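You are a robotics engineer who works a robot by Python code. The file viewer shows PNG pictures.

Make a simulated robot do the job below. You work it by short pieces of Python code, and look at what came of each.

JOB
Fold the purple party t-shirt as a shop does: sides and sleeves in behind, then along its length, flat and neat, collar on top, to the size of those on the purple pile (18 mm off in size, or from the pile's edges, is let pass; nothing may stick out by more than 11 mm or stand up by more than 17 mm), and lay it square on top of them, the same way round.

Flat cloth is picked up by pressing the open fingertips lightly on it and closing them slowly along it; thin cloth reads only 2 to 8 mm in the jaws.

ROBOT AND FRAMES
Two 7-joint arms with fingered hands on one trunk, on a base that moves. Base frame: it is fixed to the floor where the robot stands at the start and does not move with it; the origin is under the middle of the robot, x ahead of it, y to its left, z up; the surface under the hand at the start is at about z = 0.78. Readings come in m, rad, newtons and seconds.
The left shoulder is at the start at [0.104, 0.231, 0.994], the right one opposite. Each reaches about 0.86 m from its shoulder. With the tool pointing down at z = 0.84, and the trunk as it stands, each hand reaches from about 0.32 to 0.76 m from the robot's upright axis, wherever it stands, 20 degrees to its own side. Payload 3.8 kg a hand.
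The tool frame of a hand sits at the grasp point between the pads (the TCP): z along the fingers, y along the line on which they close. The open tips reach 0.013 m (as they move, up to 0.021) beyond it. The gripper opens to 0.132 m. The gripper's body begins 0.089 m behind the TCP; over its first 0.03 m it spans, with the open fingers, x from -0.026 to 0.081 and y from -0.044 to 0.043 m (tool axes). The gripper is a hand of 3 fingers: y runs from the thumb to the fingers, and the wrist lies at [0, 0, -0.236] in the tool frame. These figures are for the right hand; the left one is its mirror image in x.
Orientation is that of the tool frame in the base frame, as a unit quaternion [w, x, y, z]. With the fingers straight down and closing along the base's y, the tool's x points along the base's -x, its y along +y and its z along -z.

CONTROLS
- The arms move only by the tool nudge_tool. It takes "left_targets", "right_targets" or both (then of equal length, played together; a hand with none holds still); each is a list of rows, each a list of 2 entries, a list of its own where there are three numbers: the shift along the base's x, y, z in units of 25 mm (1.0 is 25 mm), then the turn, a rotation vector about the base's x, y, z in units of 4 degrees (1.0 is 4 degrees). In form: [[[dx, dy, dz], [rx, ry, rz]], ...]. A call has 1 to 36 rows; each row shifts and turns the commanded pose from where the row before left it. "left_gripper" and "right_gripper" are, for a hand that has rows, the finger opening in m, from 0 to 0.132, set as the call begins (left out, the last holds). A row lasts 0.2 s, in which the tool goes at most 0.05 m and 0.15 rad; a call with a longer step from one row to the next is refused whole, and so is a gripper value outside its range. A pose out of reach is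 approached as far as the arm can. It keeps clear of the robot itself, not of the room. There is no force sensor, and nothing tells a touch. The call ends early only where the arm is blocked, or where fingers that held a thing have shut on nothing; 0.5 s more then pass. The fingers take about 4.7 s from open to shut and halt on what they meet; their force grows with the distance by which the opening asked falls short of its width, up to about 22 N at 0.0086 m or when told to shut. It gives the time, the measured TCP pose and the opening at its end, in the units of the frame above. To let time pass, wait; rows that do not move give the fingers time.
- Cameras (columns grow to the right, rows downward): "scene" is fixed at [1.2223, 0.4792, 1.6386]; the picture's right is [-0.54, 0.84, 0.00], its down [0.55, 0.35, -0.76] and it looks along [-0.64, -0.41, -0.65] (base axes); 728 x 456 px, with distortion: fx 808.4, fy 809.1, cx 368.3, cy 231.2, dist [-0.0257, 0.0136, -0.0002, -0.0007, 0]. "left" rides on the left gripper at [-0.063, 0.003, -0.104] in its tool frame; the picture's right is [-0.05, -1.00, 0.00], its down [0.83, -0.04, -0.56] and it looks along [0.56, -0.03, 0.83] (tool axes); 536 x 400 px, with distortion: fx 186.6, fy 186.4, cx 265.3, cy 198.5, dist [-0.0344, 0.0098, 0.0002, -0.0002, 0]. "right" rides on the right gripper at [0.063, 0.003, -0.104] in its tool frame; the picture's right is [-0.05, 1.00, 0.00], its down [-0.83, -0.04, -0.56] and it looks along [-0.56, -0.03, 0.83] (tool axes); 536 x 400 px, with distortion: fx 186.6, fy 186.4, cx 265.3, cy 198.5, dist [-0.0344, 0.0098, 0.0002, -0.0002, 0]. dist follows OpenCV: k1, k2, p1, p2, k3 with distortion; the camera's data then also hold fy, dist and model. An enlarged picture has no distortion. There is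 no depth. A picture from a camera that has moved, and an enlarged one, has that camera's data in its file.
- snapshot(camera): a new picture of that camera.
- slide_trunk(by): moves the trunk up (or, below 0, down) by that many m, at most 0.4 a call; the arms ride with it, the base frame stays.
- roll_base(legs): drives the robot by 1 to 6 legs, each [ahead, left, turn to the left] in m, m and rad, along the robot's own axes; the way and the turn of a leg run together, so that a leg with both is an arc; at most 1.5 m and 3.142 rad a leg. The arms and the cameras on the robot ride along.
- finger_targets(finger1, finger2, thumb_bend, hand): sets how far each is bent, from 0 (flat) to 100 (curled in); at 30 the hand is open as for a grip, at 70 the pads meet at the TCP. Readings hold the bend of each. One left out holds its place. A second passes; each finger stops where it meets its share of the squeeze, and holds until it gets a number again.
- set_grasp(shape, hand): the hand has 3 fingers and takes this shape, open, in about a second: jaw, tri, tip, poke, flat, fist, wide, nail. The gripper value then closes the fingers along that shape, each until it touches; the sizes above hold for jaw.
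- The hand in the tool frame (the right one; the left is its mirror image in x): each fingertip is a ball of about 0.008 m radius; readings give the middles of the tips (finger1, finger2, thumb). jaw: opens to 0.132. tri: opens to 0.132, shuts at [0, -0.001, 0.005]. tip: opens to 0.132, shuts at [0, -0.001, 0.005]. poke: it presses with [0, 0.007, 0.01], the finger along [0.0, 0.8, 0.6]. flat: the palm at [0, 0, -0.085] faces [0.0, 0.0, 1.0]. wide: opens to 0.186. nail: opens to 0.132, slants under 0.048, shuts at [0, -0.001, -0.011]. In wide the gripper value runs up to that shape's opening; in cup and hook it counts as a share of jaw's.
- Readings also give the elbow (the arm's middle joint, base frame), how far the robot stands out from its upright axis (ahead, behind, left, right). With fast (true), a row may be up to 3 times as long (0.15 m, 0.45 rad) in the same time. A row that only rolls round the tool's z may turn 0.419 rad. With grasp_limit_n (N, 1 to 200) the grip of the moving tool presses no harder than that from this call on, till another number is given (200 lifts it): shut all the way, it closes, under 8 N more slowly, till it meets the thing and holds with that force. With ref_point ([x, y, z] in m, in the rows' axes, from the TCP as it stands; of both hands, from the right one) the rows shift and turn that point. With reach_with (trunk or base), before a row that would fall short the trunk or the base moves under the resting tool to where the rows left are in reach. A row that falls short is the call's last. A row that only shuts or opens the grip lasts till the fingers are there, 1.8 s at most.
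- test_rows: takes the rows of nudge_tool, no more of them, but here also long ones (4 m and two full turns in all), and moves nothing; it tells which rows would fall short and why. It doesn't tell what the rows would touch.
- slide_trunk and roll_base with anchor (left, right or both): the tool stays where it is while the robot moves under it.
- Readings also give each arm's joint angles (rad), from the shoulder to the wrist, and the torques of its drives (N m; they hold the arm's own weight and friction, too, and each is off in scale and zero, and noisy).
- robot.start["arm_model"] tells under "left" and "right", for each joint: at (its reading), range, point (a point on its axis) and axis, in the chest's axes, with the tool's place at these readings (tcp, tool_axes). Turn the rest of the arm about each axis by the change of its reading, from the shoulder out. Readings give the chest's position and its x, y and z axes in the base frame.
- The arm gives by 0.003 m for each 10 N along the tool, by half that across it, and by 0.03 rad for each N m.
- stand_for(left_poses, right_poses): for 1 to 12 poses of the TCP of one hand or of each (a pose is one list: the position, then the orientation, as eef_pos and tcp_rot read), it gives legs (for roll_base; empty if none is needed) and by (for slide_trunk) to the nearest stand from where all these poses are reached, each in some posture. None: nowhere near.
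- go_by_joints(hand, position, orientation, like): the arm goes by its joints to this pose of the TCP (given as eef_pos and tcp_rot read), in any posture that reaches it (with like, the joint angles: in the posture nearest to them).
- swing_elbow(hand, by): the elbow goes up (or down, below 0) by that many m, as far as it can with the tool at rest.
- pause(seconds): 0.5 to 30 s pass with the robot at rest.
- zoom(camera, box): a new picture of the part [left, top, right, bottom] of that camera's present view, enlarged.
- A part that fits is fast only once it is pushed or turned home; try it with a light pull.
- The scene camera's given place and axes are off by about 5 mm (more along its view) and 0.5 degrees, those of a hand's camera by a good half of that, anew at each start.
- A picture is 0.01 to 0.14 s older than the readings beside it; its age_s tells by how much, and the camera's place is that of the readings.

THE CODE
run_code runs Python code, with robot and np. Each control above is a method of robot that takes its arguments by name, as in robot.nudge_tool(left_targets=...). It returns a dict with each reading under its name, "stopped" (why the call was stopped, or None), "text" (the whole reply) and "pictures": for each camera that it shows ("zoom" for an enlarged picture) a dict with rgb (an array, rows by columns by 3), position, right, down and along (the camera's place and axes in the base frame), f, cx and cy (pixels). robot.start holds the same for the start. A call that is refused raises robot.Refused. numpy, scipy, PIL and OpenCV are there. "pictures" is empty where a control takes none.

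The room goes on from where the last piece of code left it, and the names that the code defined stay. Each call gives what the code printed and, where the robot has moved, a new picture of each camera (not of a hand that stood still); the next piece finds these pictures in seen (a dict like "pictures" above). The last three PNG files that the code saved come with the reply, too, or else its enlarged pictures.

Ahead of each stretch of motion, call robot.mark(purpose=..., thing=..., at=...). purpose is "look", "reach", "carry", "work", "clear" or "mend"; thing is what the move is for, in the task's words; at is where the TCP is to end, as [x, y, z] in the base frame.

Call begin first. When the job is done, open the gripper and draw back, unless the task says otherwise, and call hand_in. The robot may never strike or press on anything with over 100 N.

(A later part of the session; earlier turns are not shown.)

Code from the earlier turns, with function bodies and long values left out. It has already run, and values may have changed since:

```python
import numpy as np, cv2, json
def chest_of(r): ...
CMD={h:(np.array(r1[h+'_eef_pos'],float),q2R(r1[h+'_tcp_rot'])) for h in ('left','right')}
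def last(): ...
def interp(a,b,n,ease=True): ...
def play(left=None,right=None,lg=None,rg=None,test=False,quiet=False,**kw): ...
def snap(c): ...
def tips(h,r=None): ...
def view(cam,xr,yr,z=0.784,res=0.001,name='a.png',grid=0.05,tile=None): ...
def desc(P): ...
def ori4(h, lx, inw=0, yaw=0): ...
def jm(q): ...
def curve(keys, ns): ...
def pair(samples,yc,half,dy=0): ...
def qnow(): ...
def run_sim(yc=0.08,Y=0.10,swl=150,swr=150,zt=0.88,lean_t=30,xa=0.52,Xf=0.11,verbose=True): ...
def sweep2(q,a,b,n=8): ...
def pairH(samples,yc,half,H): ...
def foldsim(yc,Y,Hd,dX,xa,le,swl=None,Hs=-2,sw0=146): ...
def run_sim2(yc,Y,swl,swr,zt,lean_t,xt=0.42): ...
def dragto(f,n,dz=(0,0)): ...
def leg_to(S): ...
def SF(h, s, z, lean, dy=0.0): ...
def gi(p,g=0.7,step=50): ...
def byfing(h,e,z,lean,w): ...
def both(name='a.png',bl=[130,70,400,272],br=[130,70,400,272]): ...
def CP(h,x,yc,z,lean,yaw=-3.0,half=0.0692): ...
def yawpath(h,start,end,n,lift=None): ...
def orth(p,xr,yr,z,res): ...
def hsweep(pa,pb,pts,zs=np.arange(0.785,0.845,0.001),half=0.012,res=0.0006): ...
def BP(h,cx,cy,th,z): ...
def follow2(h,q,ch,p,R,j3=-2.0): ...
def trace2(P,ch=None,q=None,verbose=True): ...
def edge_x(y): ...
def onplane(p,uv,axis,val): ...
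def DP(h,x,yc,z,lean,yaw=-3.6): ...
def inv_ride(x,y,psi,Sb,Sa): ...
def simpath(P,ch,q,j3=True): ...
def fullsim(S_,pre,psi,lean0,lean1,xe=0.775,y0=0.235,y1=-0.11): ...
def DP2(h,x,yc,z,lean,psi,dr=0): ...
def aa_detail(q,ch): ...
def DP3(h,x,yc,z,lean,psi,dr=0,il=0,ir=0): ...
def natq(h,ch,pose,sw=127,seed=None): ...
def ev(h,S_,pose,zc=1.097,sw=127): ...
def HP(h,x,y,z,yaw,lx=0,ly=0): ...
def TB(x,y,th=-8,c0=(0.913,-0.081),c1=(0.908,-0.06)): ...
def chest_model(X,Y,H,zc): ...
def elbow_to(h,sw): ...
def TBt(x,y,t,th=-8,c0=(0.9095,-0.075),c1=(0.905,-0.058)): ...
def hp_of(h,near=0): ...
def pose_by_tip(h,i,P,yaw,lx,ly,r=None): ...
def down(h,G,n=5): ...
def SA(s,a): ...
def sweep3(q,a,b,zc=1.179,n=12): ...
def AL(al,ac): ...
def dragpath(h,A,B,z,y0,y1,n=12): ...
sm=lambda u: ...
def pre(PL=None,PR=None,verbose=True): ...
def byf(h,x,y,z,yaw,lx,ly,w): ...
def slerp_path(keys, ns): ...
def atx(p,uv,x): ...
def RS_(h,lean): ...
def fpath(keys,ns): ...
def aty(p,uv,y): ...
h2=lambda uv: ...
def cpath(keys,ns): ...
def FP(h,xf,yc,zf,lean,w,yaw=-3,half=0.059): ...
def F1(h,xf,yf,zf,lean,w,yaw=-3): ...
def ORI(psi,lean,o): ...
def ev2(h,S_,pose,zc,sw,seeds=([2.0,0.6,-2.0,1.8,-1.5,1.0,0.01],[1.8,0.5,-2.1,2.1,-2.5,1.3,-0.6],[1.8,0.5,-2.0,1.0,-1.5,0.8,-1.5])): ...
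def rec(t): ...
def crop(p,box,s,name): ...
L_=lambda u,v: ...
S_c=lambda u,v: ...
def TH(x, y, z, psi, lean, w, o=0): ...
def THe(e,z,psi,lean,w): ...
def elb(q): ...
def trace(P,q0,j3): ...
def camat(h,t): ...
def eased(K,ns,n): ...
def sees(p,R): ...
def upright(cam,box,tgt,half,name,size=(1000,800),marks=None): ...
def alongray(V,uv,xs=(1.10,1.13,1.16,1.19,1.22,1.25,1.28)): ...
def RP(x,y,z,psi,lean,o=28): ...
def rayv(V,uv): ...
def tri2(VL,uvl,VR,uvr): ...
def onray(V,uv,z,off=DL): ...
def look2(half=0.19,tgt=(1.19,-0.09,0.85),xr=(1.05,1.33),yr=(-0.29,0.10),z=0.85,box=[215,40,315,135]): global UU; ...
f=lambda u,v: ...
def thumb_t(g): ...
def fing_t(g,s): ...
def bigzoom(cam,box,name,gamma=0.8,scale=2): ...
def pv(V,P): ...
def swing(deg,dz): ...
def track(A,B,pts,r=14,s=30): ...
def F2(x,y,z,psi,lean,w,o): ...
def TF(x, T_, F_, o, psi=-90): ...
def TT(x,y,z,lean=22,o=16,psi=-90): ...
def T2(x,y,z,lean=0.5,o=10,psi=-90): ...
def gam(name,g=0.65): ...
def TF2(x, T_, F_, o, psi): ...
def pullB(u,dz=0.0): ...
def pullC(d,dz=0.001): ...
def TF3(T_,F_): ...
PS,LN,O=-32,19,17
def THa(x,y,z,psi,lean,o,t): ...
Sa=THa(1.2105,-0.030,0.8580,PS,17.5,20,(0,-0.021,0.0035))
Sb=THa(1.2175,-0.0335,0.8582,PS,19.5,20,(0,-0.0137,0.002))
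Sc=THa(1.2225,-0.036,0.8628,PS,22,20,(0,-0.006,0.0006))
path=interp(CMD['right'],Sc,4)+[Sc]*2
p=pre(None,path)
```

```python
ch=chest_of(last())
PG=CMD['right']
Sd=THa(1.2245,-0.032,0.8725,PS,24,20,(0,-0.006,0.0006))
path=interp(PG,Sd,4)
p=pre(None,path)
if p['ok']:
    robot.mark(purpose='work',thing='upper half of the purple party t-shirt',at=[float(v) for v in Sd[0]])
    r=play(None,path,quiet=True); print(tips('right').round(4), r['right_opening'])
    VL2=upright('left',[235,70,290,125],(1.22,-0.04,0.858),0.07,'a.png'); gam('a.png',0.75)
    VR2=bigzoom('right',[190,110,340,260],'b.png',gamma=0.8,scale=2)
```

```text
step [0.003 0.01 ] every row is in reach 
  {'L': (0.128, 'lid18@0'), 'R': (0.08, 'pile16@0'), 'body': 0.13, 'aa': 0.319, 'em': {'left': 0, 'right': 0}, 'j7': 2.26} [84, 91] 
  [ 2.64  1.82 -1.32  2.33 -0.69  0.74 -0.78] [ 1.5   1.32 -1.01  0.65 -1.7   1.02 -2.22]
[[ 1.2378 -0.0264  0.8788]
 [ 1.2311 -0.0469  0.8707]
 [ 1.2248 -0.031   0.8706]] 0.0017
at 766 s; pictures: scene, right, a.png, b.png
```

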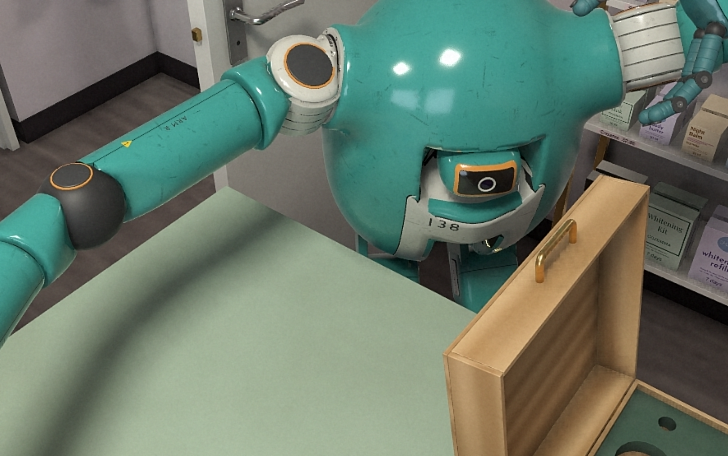

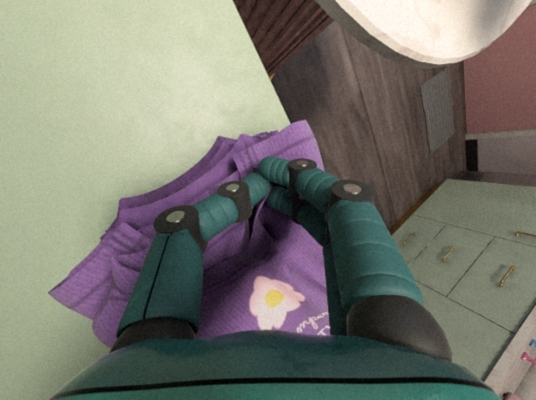

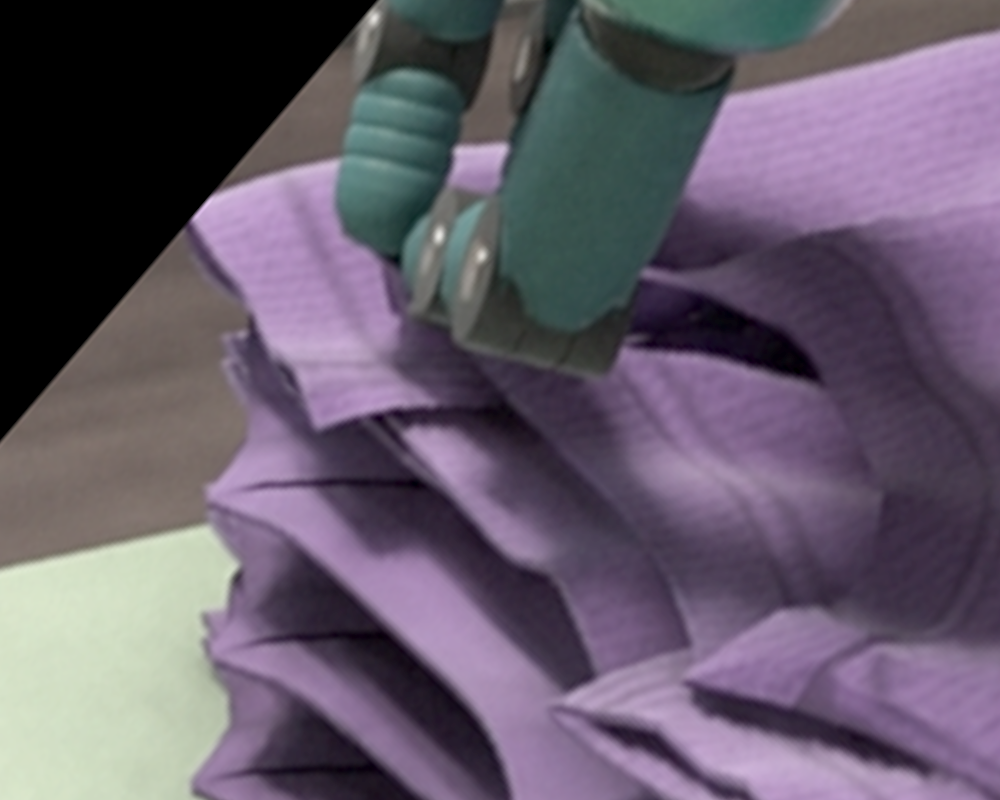

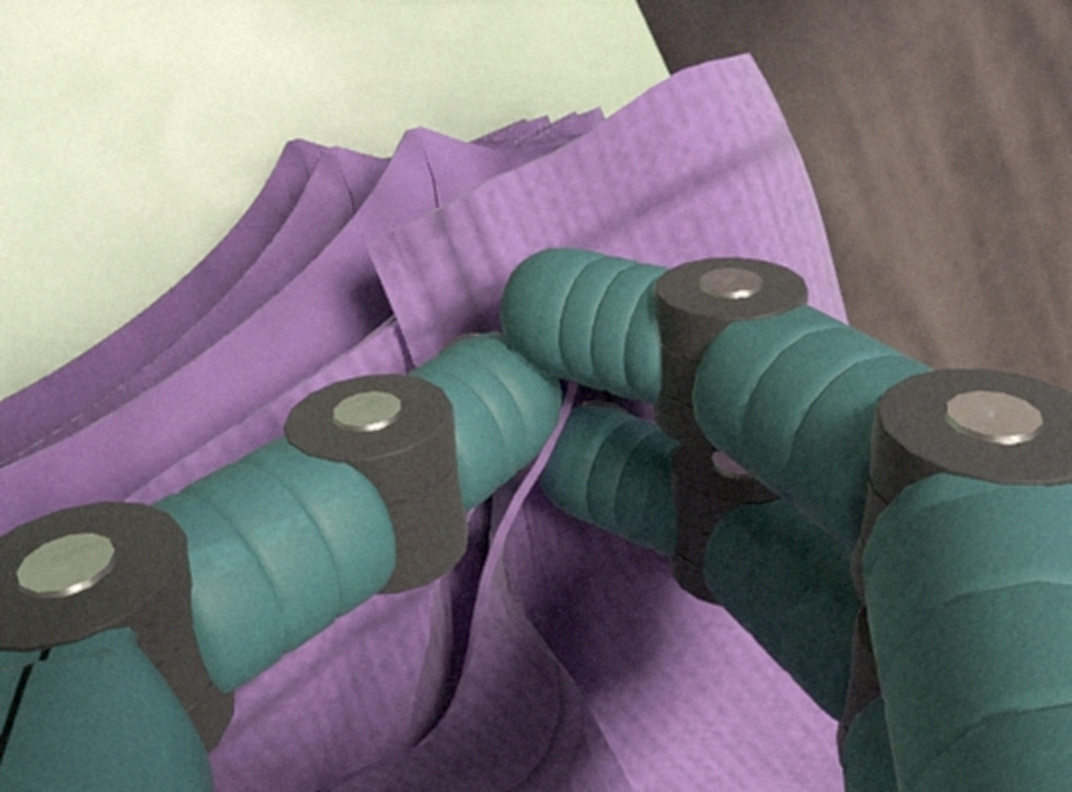

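```python
ch=chest_of(last())
Se=THa(1.2295,-0.005,0.873,PS,28,21,(0,-0.006,0.0006))
path=interp(CMD['right'],Se,8)
p=pre(None,path)
if p['ok']:
    robot.mark(purpose='work',thing='upper half of the purple party t-shirt',at=[float(v) for v in Se[0]])
    r=play(None,path,quiet=True); print(tips('right').round(4), r['right_opening'],r['stopped'])
    UU=upright('left',[215,40,315,135],(1.19,-0.11,0.85),0.19,'a.png')
    VL2=upright('left',[235,70,290,125],(1.20,-0.04,0.858),0.085,'b.png'); gam('b.png',0.75)
    view('right',(1.05,1.33),(-0.29,0.10),z=0.858,res=0.0004,name='c.png')
```

```text
step [0.004 0.011] every row is in reach 
  {'L': (0.128, 'lid18@0'), 'R': (0.084, 'pile16@5'), 'body': 0.13, 'aa': 0.319, 'em': {'left': 0, 'right': 0}, 'j7': 2.21} [84, 92] 
  [ 2.64  1.82 -1.32  2.33 -0.69  0.74 -0.78] [ 1.51  1.31 -1.05  0.72 -1.8   0.97 -2.1 ]
[[ 1.2419  0.002   0.8787]
 [ 1.2373 -0.02    0.8708]
 [ 1.2309 -0.005   0.8722]] 0.0011 None
at 769 s; pictures: scene, right, a.png, b.png, c.png
```

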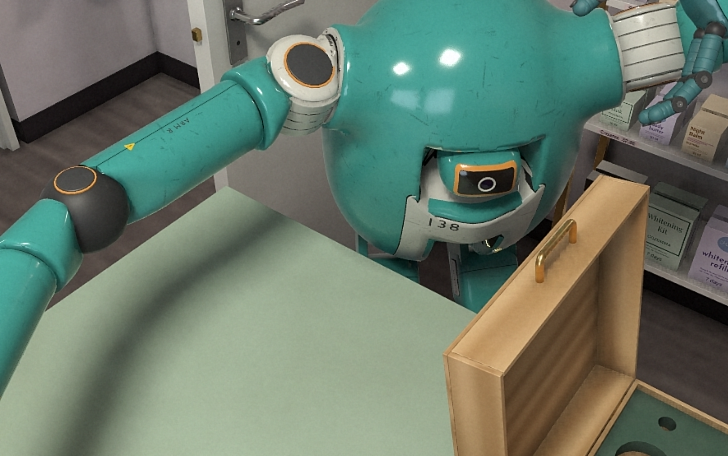

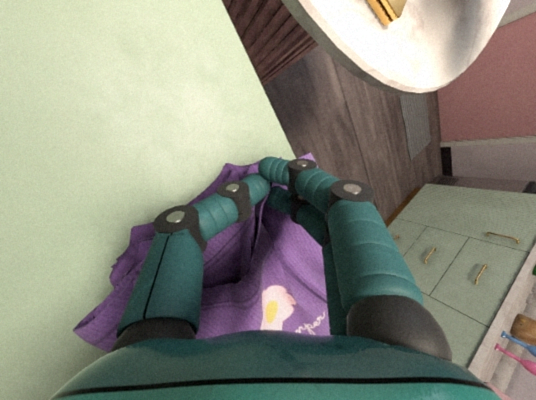

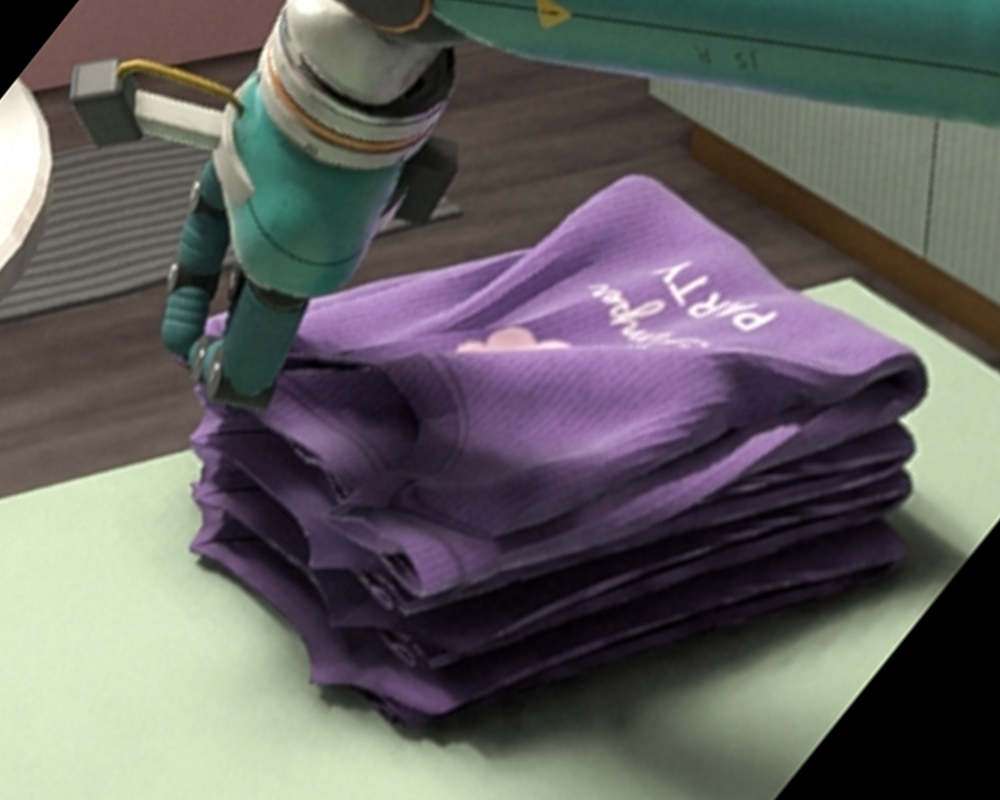

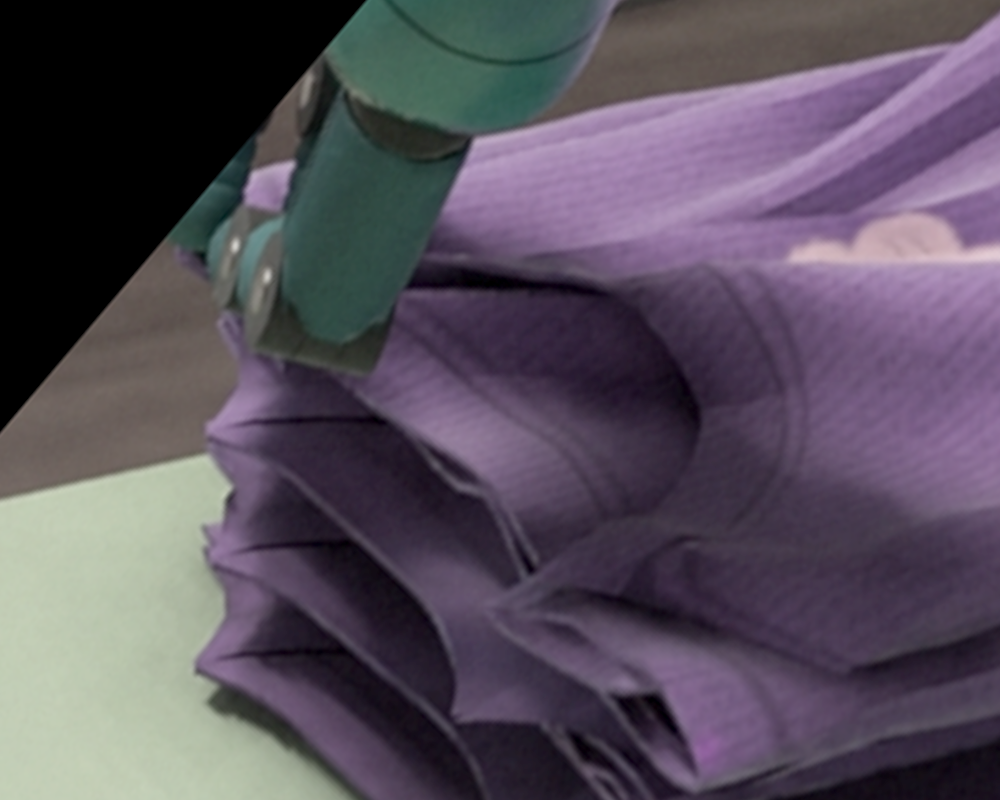

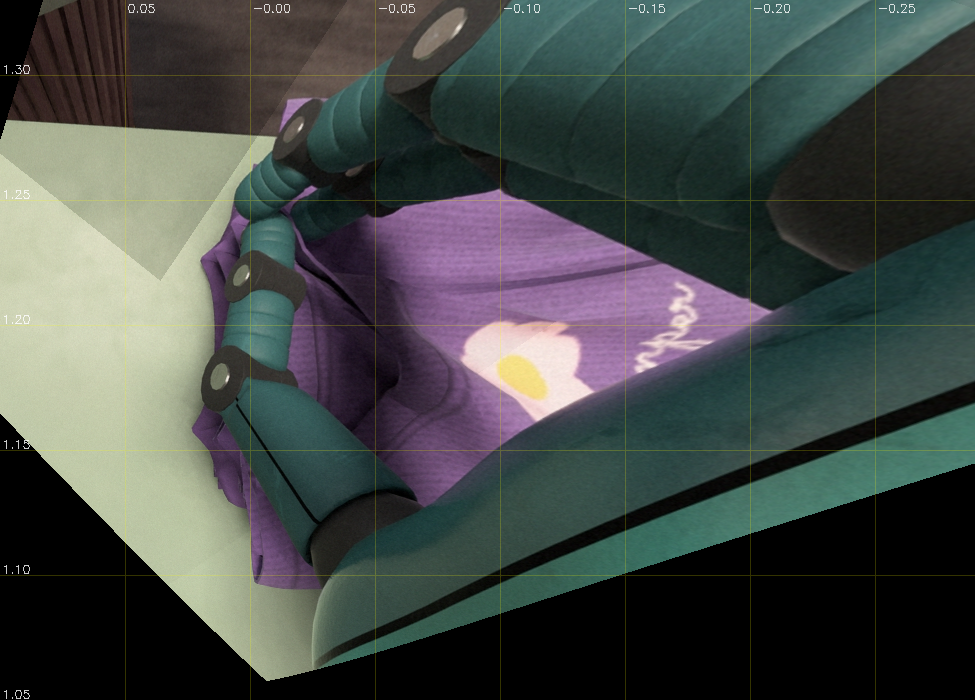

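```python
ch=chest_of(last())
Sf=THa(1.2315,-0.002,0.869,PS,28,21,(0,-0.006,0.0006))
path=interp(CMD['right'],Sf,3)
p=pre(None,path)
if p['ok']:
    robot.mark(purpose='work',thing='upper half of the purple party t-shirt',at=[float(v) for v in Sf[0]])
    r=play(None,path,quiet=True)
    Sg=(Sf[0]+[-0.002,0.002,0.007],Sf[1])
    OV=RP(1.135,-0.10,0.965,-85,5,27)
    path=interp(Sf,Sg,3)+eased([Sg,(Sg[0]+[-0.004,0.001,0.028],Sg[1]),OV],[2.2,7],14)
    p=pre(None,path)
    if p['ok']:
        robot.mark(purpose='clear',thing='far collar tip of the purple party t-shirt',at=[float(v) for v in OV[0]])
        r=play(None,path,rg=0.09,quiet=True); print(tips('right').round(4), r['right_opening'],r['stopped'])
        look2(tgt=(1.19,-0.11,0.85),z=0.858)
```

```text
step [0.002 0.   ] every row is in reach 
  {'L': (0.128, 'lid18@0'), 'R': (0.08, 'pile16@2'), 'body': 0.13, 'aa': 0.319, 'em': {'left': 0, 'right': 0}, 'j7': 2.11} [84, 92] 
  [ 2.64  1.82 -1.32  2.33 -0.69  0.74 -0.78] [ 1.52  1.28 -1.05  0.69 -1.8   0.96 -2.11]
step [0.024 0.143] every row is in reach 
  {'L': (0.128, 'lid18@0'), 'R': (0.082, 'pile16@0'), 'body': 0.13, 'aa': 0.319, 'em': {'left': 0, 'right': 0}, 'j7': 2.11} [84, 98] 
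  [ 2.64  1.82 -1.32  2.33 -0.69  0.74 -0.78] [ 1.45  1.76 -1.01  1.3  -1.7   1.26 -0.95]
[[ 1.1518 -0.1499  0.9706]
 [ 1.1309 -0.1513  0.9579]
 [ 1.1325 -0.0458  0.9569]] 0.0878 None
at 774 s; pictures: scene, right, a.png, c.png
```

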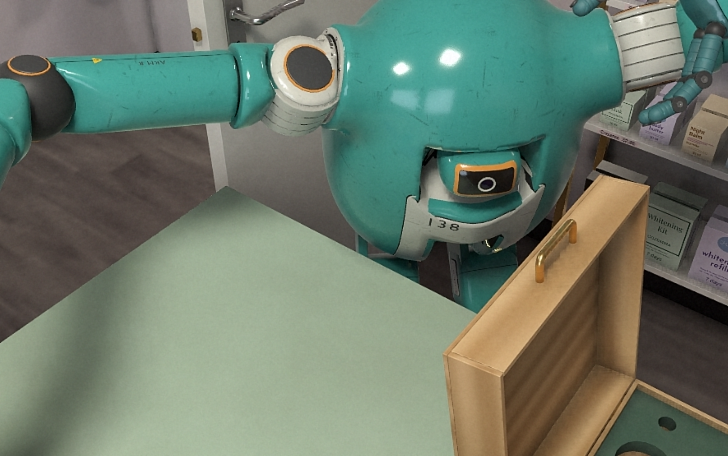

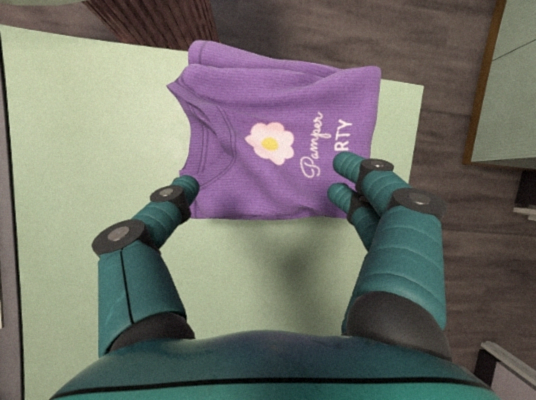

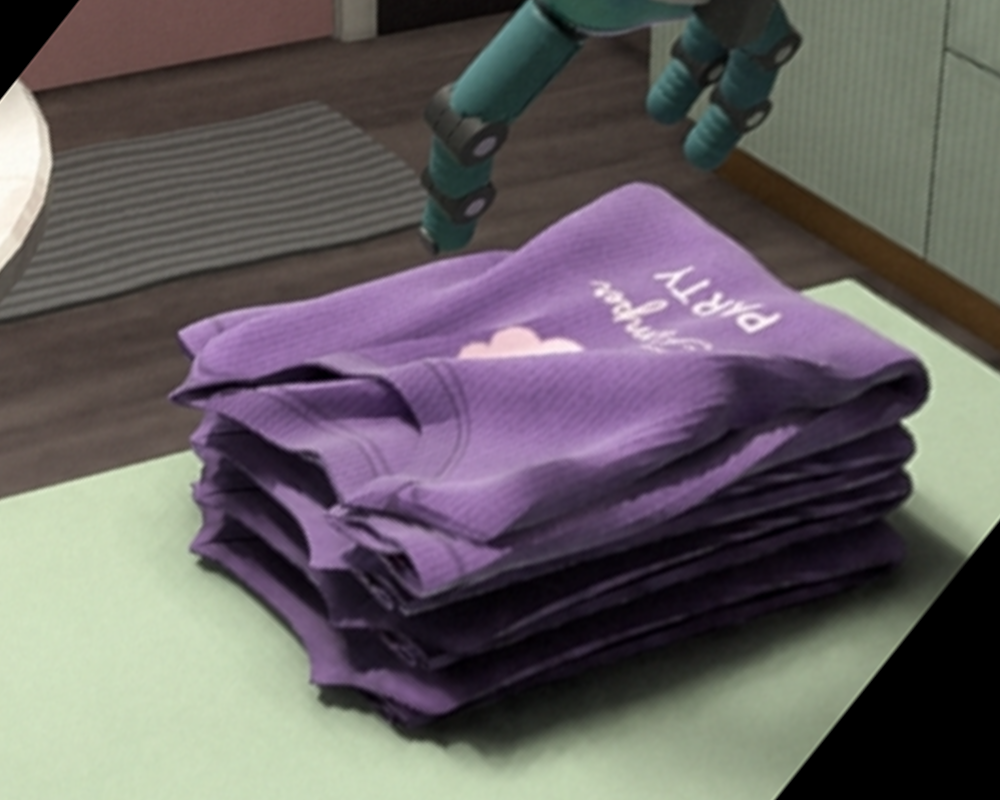

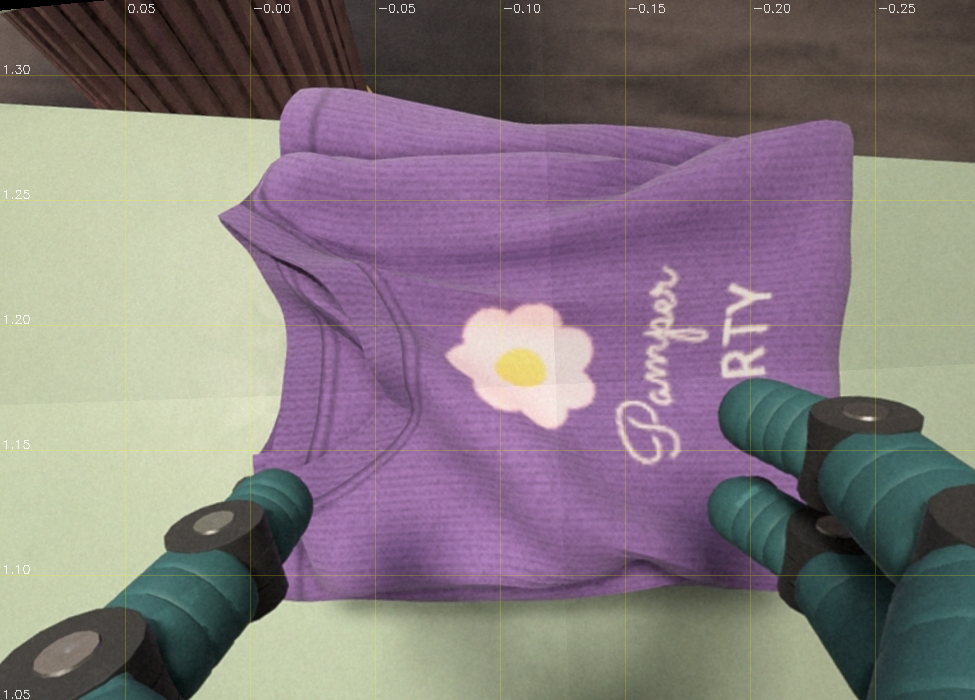

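```python
print(tips('right').round(4), CMD['right'][0])
VL=upright('left',[215,40,315,135],(1.19,-0.11,0.85),0.17,'a.png'); gam('a.png',0.75)
VR=bigzoom('right',[150,30,400,230],'b.png',gamma=0.8,scale=2); print(VR['rgb'].shape)
```

```text
[[ 1.1518 -0.1499  0.9706]
 [ 1.1309 -0.1513  0.9579]
 [ 1.1325 -0.0458  0.9569]] [ 1.135 -0.1    0.965]
(792, 1072, 3)
at 774 s; pictures: a.png, b.png
```

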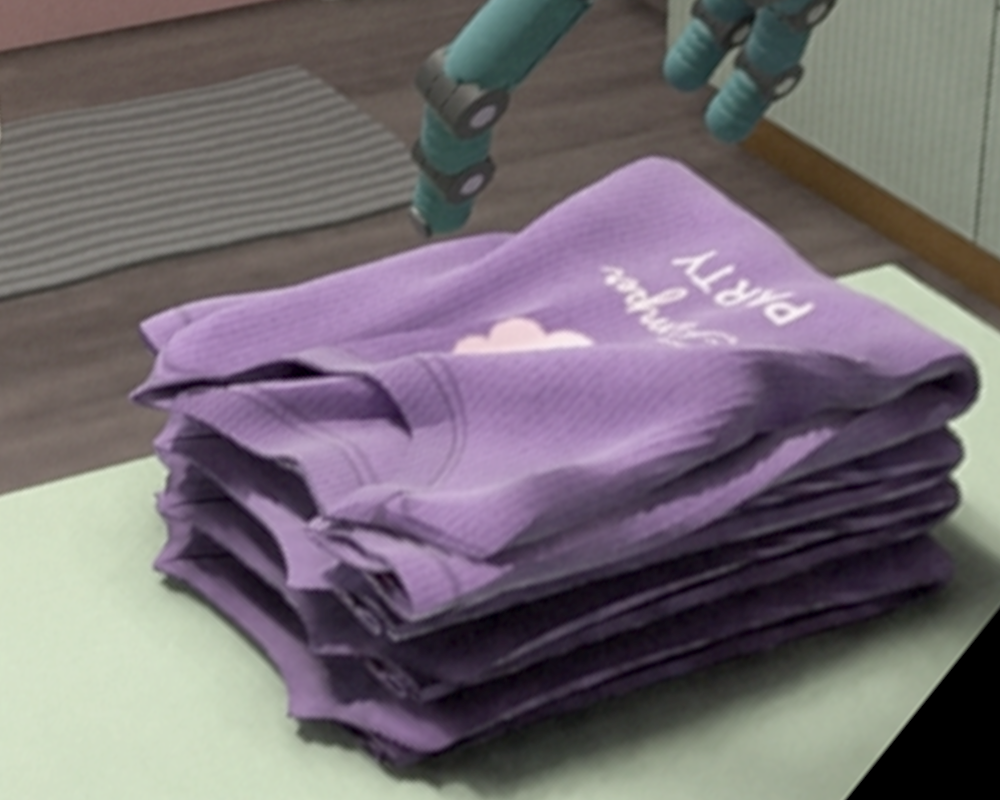

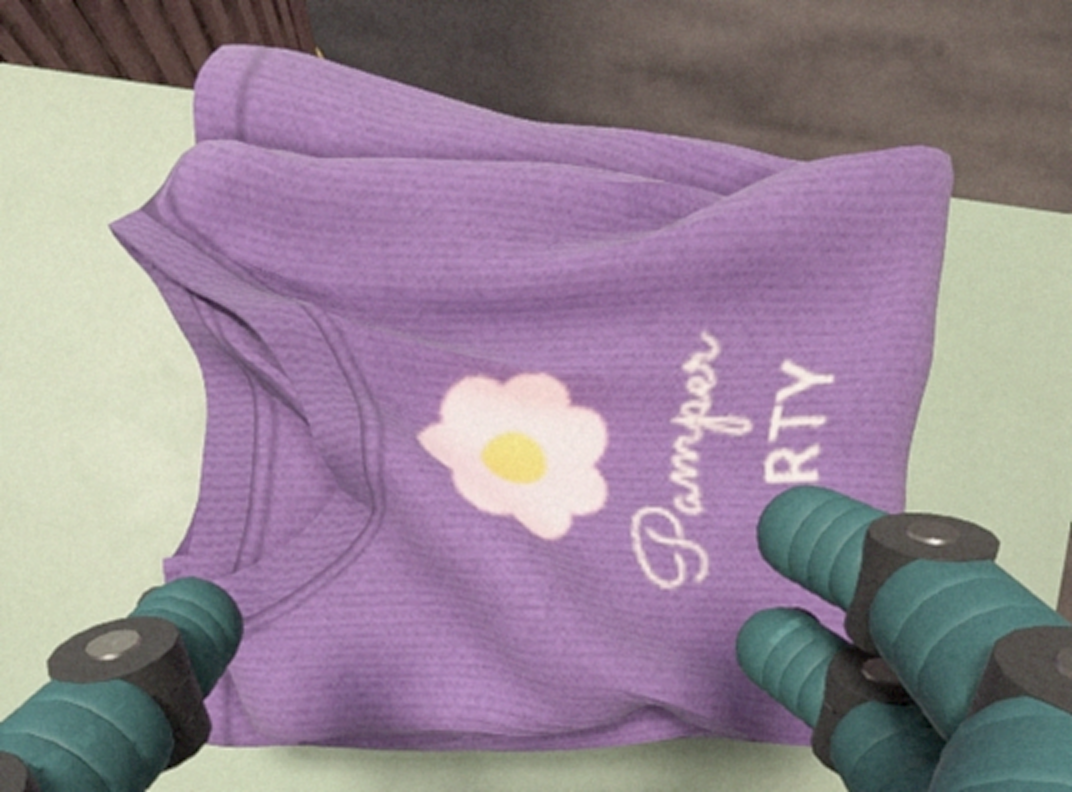

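```python
def best(VL,curveL,VR,b,n=200):
    c=np.array(curveL,float); t=np.r_[0,np.cumsum(np.linalg.norm(np.diff(c,axis=0),axis=1))]; s=np.linspace(0,t[-1],n)
    pts=np.c_[np.interp(s,t,c[:,0]),np.interp(s,t,c[:,1])]
    res=[(tri2(VL,a,VR,b)[1],i) for i,a in enumerate(pts)]; e,i=min(res); return tri2(VL,pts[i],VR,b)[0],e,pts[i].round()
for n,a,b in [('far tip',(131,398),(110,226)),('far hem corner',(139,324),(222,47)),('far fold corner top',(655,157),(925,160)),('Y of PARTY',(688,264),(812,378)),('r of Pamper',(606,268),(712,340)),('flap inner near',(307,524),(163,558)),('seam crest',(425,357),(375,470)),('R',(760,295),(790,465))]:
    print(n,tri2(VL,a,VR,b))
ridge=[(385,365),(425,355),(470,352),(550,350),(620,345),(700,348),(760,358),(850,360)]
for b in [(400,490),(450,530),(500,580),(560,630),(620,675),(680,695)]: print('ridge',b,best(VL,ridge,VR,b))
far=[(175,335),(210,308),(300,285),(400,252),(480,234),(520,232),(570,200),(640,160),(680,163)]
for b in [(210,150),(300,170),(450,175),(600,190),(750,200),(850,170)]: print('far',b,best(VL,far,VR,b))
near=[(490,558),(540,530),(600,495),(680,465),(760,430),(850,410),(920,380),(960,365)]
for b in [(265,735),(400,735),(550,730),(660,705)]: print('near edge',b,best(VL,near,VR,b))
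```

```text
far tip (array([1.246, 0.015, 0.855]), 0.0013)
far hem corner (array([ 1.3  , -0.016,  0.851]), 0.0017)
far fold corner top (array([ 1.264, -0.216,  0.882]), 0.0014)
Y of PARTY (array([ 1.211, -0.195,  0.865]), 0.0035)
r of Pamper (array([ 1.219, -0.163,  0.868]), 0.0024)
flap inner near (array([1.149, 0.003, 0.85 ]), 0.0011)
seam crest (array([ 1.177, -0.063,  0.878]), 0.0049)
R (array([ 1.183, -0.198,  0.862]), 0.003)
ridge (400, 490) (array([ 1.169, -0.075,  0.881]), 0.0001, array([482., 352.]))
ridge (450, 530) (array([ 1.158, -0.089,  0.882]), 0.0001, array([536., 350.]))
ridge (500, 580) (array([ 1.145, -0.103,  0.885]), 0.0002, array([595., 347.]))
ridge (560, 630) (array([ 1.131, -0.121,  0.886]), 0.0001, array([663., 347.]))
ridge (620, 675) (array([ 1.119, -0.139,  0.884]), 0.0002, array([731., 353.]))
ridge (680, 695) (array([ 1.113, -0.158,  0.879]), 0.0002, array([789., 359.]))
far (210, 150) (array([ 1.257, -0.022,  0.875]), 0.0, array([212., 307.]))
far (300, 170) (array([ 1.252, -0.046,  0.877]), 0.0001, array([281., 290.]))
far (450, 175) (array([ 1.254, -0.086,  0.878]), 0.0001, array([378., 259.]))
far (600, 190) (array([ 1.253, -0.128,  0.877]), 0.0, array([479., 234.]))
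far (750, 200) (array([ 1.25 , -0.168,  0.883]), 0.0002, array([575., 197.]))
far (850, 170) (array([ 1.259, -0.195,  0.883]), 0.0, array([623., 170.]))
near edge (265, 735) (array([ 1.093, -0.031,  0.857]), 0.0, array([499., 553.]))
near edge (400, 735) (array([ 1.096, -0.075,  0.864]), 0.0, array([611., 491.]))
near edge (550, 730) (array([ 1.098, -0.122,  0.864]), 0.0002, array([725., 445.]))
near edge (660, 705) (array([ 1.106, -0.159,  0.858]), 0.0001, array([801., 421.]))
at 774 s; pictures: none, as the robot has not moved
```

```python
print('near tip',onray(VL,(325,515),0.855),'buckle',onray(VL,(410,492),0.866),'seam',onray(VL,(385,520),0.858),onray(VL,(440,540),0.857))
ch=chest_of(last())
TT=np.array(last()['right_fingertips'][2]); print(TT)
PS,LN,O=-85,26,16
A0=THa(1.109,-0.050,0.885,PS,LN,O,TT); A1=THa(1.109,-0.048,0.8600,PS,LN,O,TT); A2=THa(1.108,-0.040,0.8598,PS,LN,O,TT)
path=eased([CMD['right'],A0,A1],[7,3.5],11)
p=pre(None,path)
if p['ok']:
    robot.mark(purpose='reach',thing='near shoulder of the purple party t-shirt',at=[float(v) for v in A1[0]])
    r=play(None,path,quiet=True); print(tips('right').round(4))
    U0=upright('left',[225,70,300,140],(1.13,-0.06,0.858),0.095,'a.png'); gam('a.png',0.7)
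    path=interp(A1,A2,3)
    robot.mark(purpose='work',thing='near shoulder of the purple party t-shirt',at=[float(v) for v in A2[0]])
    r=play(None,path,quiet=True); print(tips('right').round(4))
    U1=upright('left',[225,70,300,140],(1.13,-0.06,0.858),0.095,'b.png'); gam('b.png',0.7)
```

```text
near tip [ 1.145 -0.     0.855] buckle [ 1.126 -0.02   0.866] seam [ 1.127 -0.012  0.858] [ 1.109 -0.02   0.857]
[ 0.0005 -0.0531  0.004 ]
step [0.012 0.088] every row is in reach 
  {'L': (0.128, 'lid18@0'), 'R': (0.098, 'pile16@10'), 'body': 0.13, 'aa': 0.319, 'em': {'left': 0, 'right': 0}, 'j7': 0.95} [84, 98] 
  [ 2.64  1.82 -1.32  2.33 -0.69  0.74 -0.78] [ 1.49  1.51 -1.11  1.22 -1.98  1.56 -0.89]
[[ 1.1281 -0.1403  0.9093]
 [ 1.1054 -0.1447  0.9011]
 [ 1.109  -0.0471  0.861 ]]
[[ 1.1276 -0.1324  0.9088]
 [ 1.1049 -0.1367  0.9007]
 [ 1.1083 -0.039   0.8604]]
at 777 s; pictures: scene, right, a.png, b.png
```

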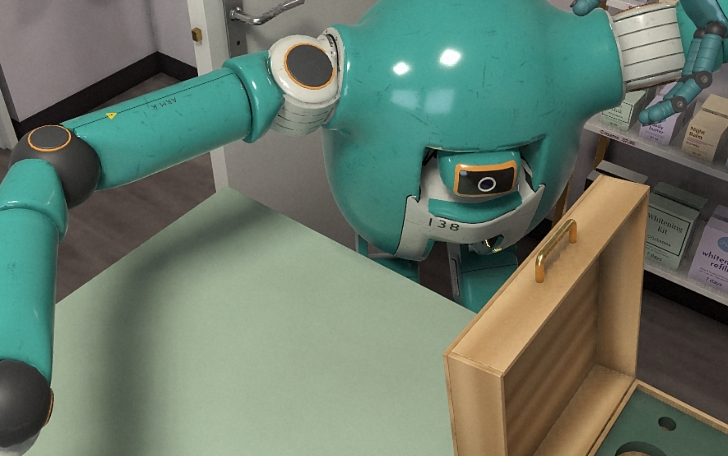

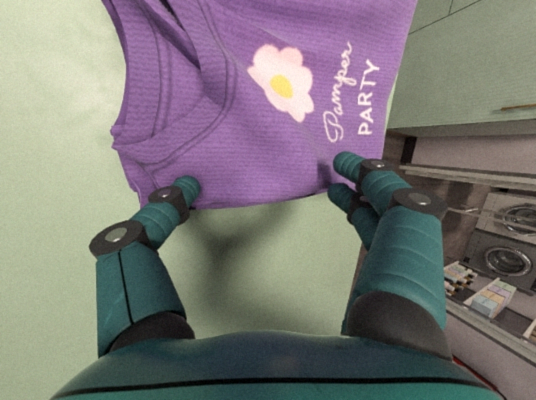

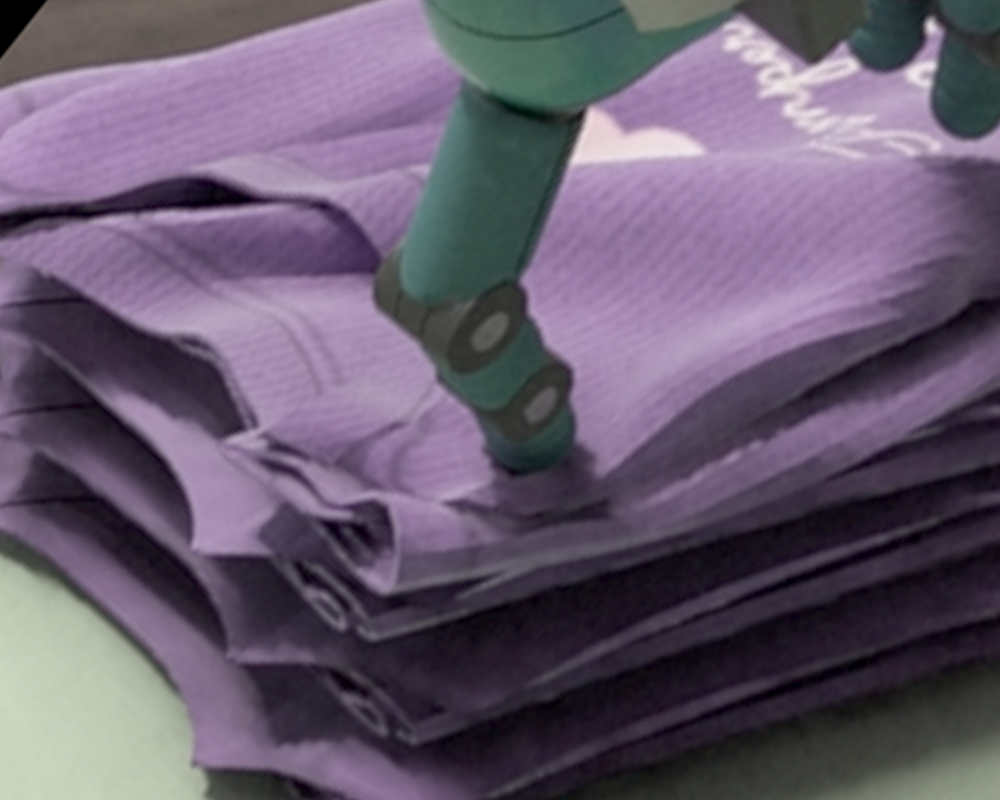

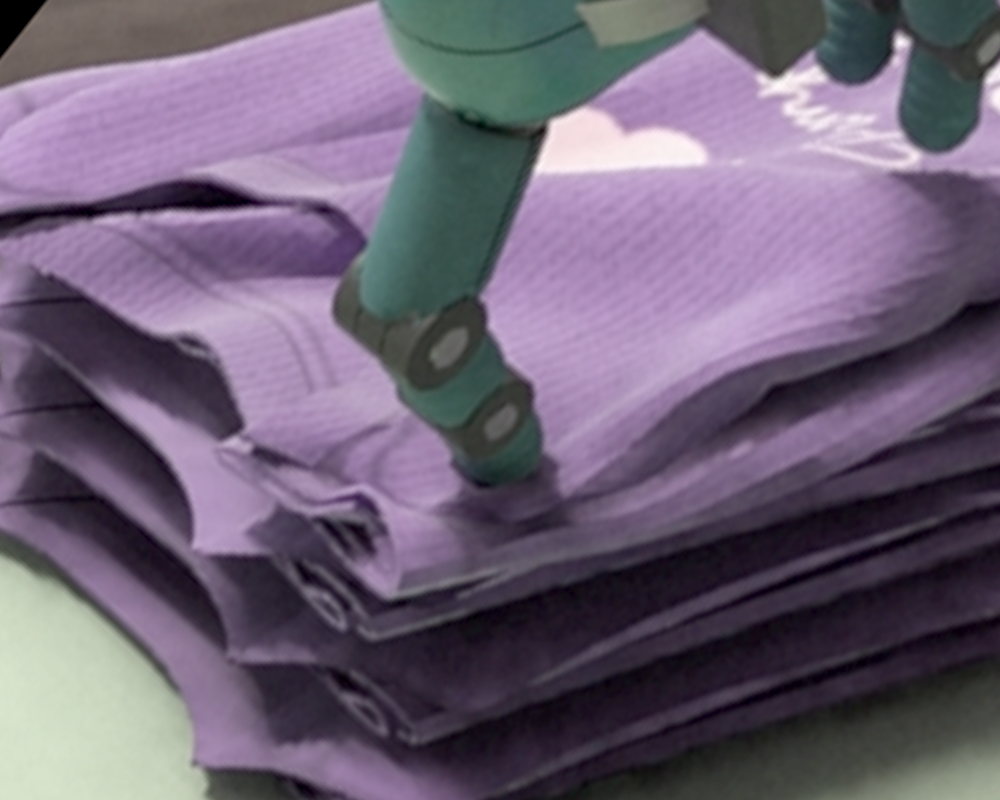

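```python
print(tips('right').round(4),CMD['right'][0]-A2[0])
ch=chest_of(last())
A3=THa(1.1065,-0.029,0.8600,PS,LN,O,TT)
path=interp(CMD['right'],A3,4)
robot.mark(purpose='work',thing='near shoulder of the purple party t-shirt',at=[float(v) for v in A3[0]])
r=play(None,path,quiet=True); print(tips('right').round(4))
U2=upright('left',[225,70,300,140],(1.13,-0.06,0.858),0.095,'b.png'); gam('b.png',0.7)
look2(tgt=(1.19,-0.11,0.85),z=0.858)
```

```text
[[ 1.1276 -0.1324  0.9088]
 [ 1.1049 -0.1367  0.9007]
 [ 1.1083 -0.039   0.8604]] [0. 0. 0.]
[[ 1.1255 -0.1214  0.9093]
 [ 1.1028 -0.1258  0.9011]
 [ 1.1062 -0.028   0.8608]]
at 780 s; pictures: scene, right, b.png, a.png, c.png
```

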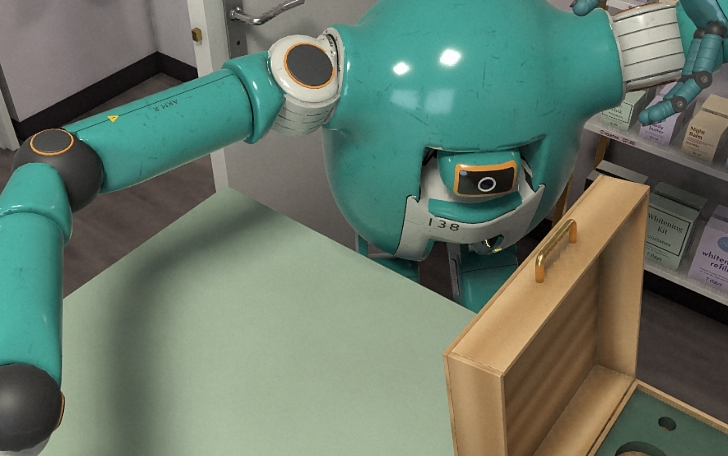

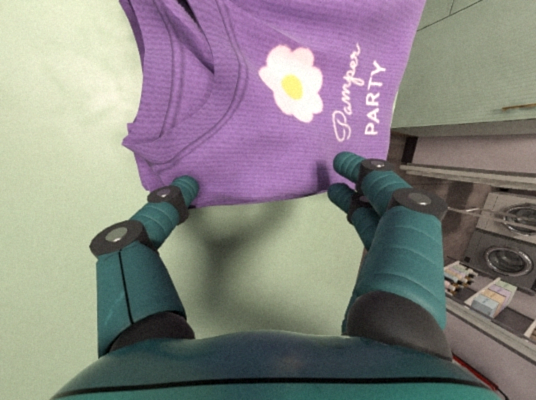

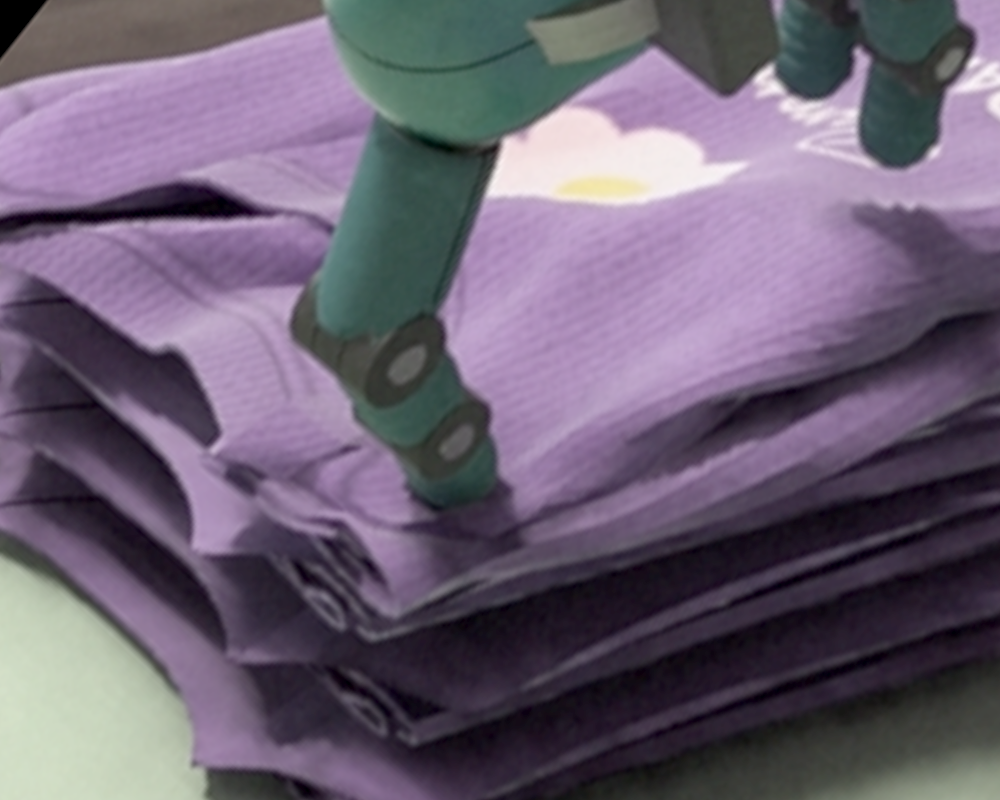

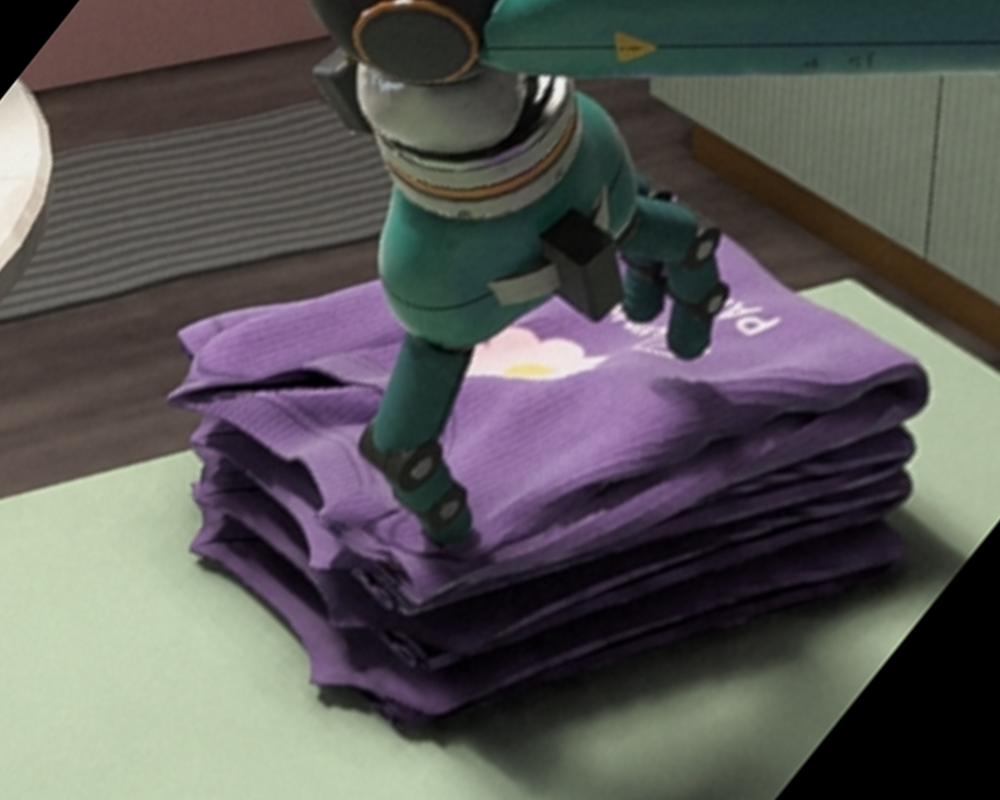

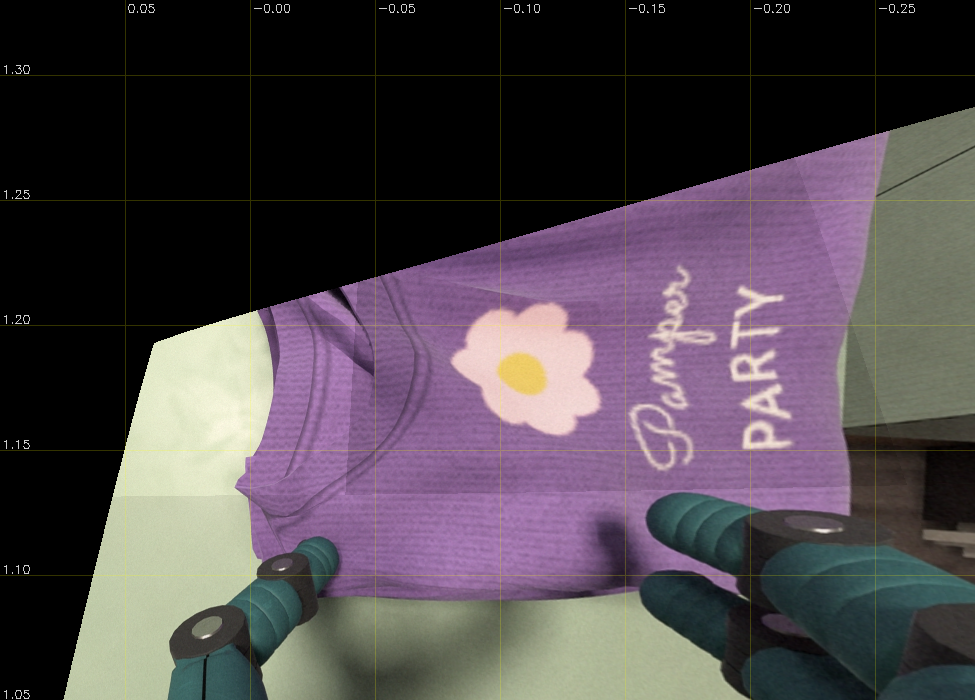

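```python
ch=chest_of(last())
P0=CMD['right']
OV=RP(1.15,-0.115,0.965,-90,0,33)
path=eased([P0,(P0[0]+[0,0,0.022],P0[1]),OV],[3,7],11)
p=pre(None,path)
if p['ok']:
    robot.mark(purpose='clear',thing='near shoulder of the purple party t-shirt',at=[float(v) for v in OV[0]])
    r=play(None,path,quiet=True); print(tips('right').round(4), r['right_opening'],r['stopped'])
    VL=upright('left',[215,40,315,135],(1.19,-0.11,0.85),0.17,'a.png'); gam('a.png',0.75)
    VR=bigzoom('right',[140,50,400,250],'b.png',gamma=0.8,scale=2)
    view('right',(1.05,1.33),(-0.29,0.10),z=0.858,res=0.0004,name='c.png')
```

```text
step [0.016 0.109] every row is in reach 
  {'L': (0.128, 'lid18@0'), 'R': (0.1, 'pile16@0'), 'body': 0.13, 'aa': 0.319, 'em': {'left': 0, 'right': 0}, 'j7': 0.89} [84, 103] 
  [ 2.64  1.82 -1.32  2.33 -0.69  0.74 -0.78] [ 1.34  1.82 -0.97  1.34 -1.69  1.09 -0.83]
[[ 1.1629 -0.1667  0.9677]
 [ 1.1435 -0.1652  0.9529]
 [ 1.1522 -0.0579  0.9621]] 0.0905 None
at 786 s; pictures: scene, right, a.png, b.png, c.png
```

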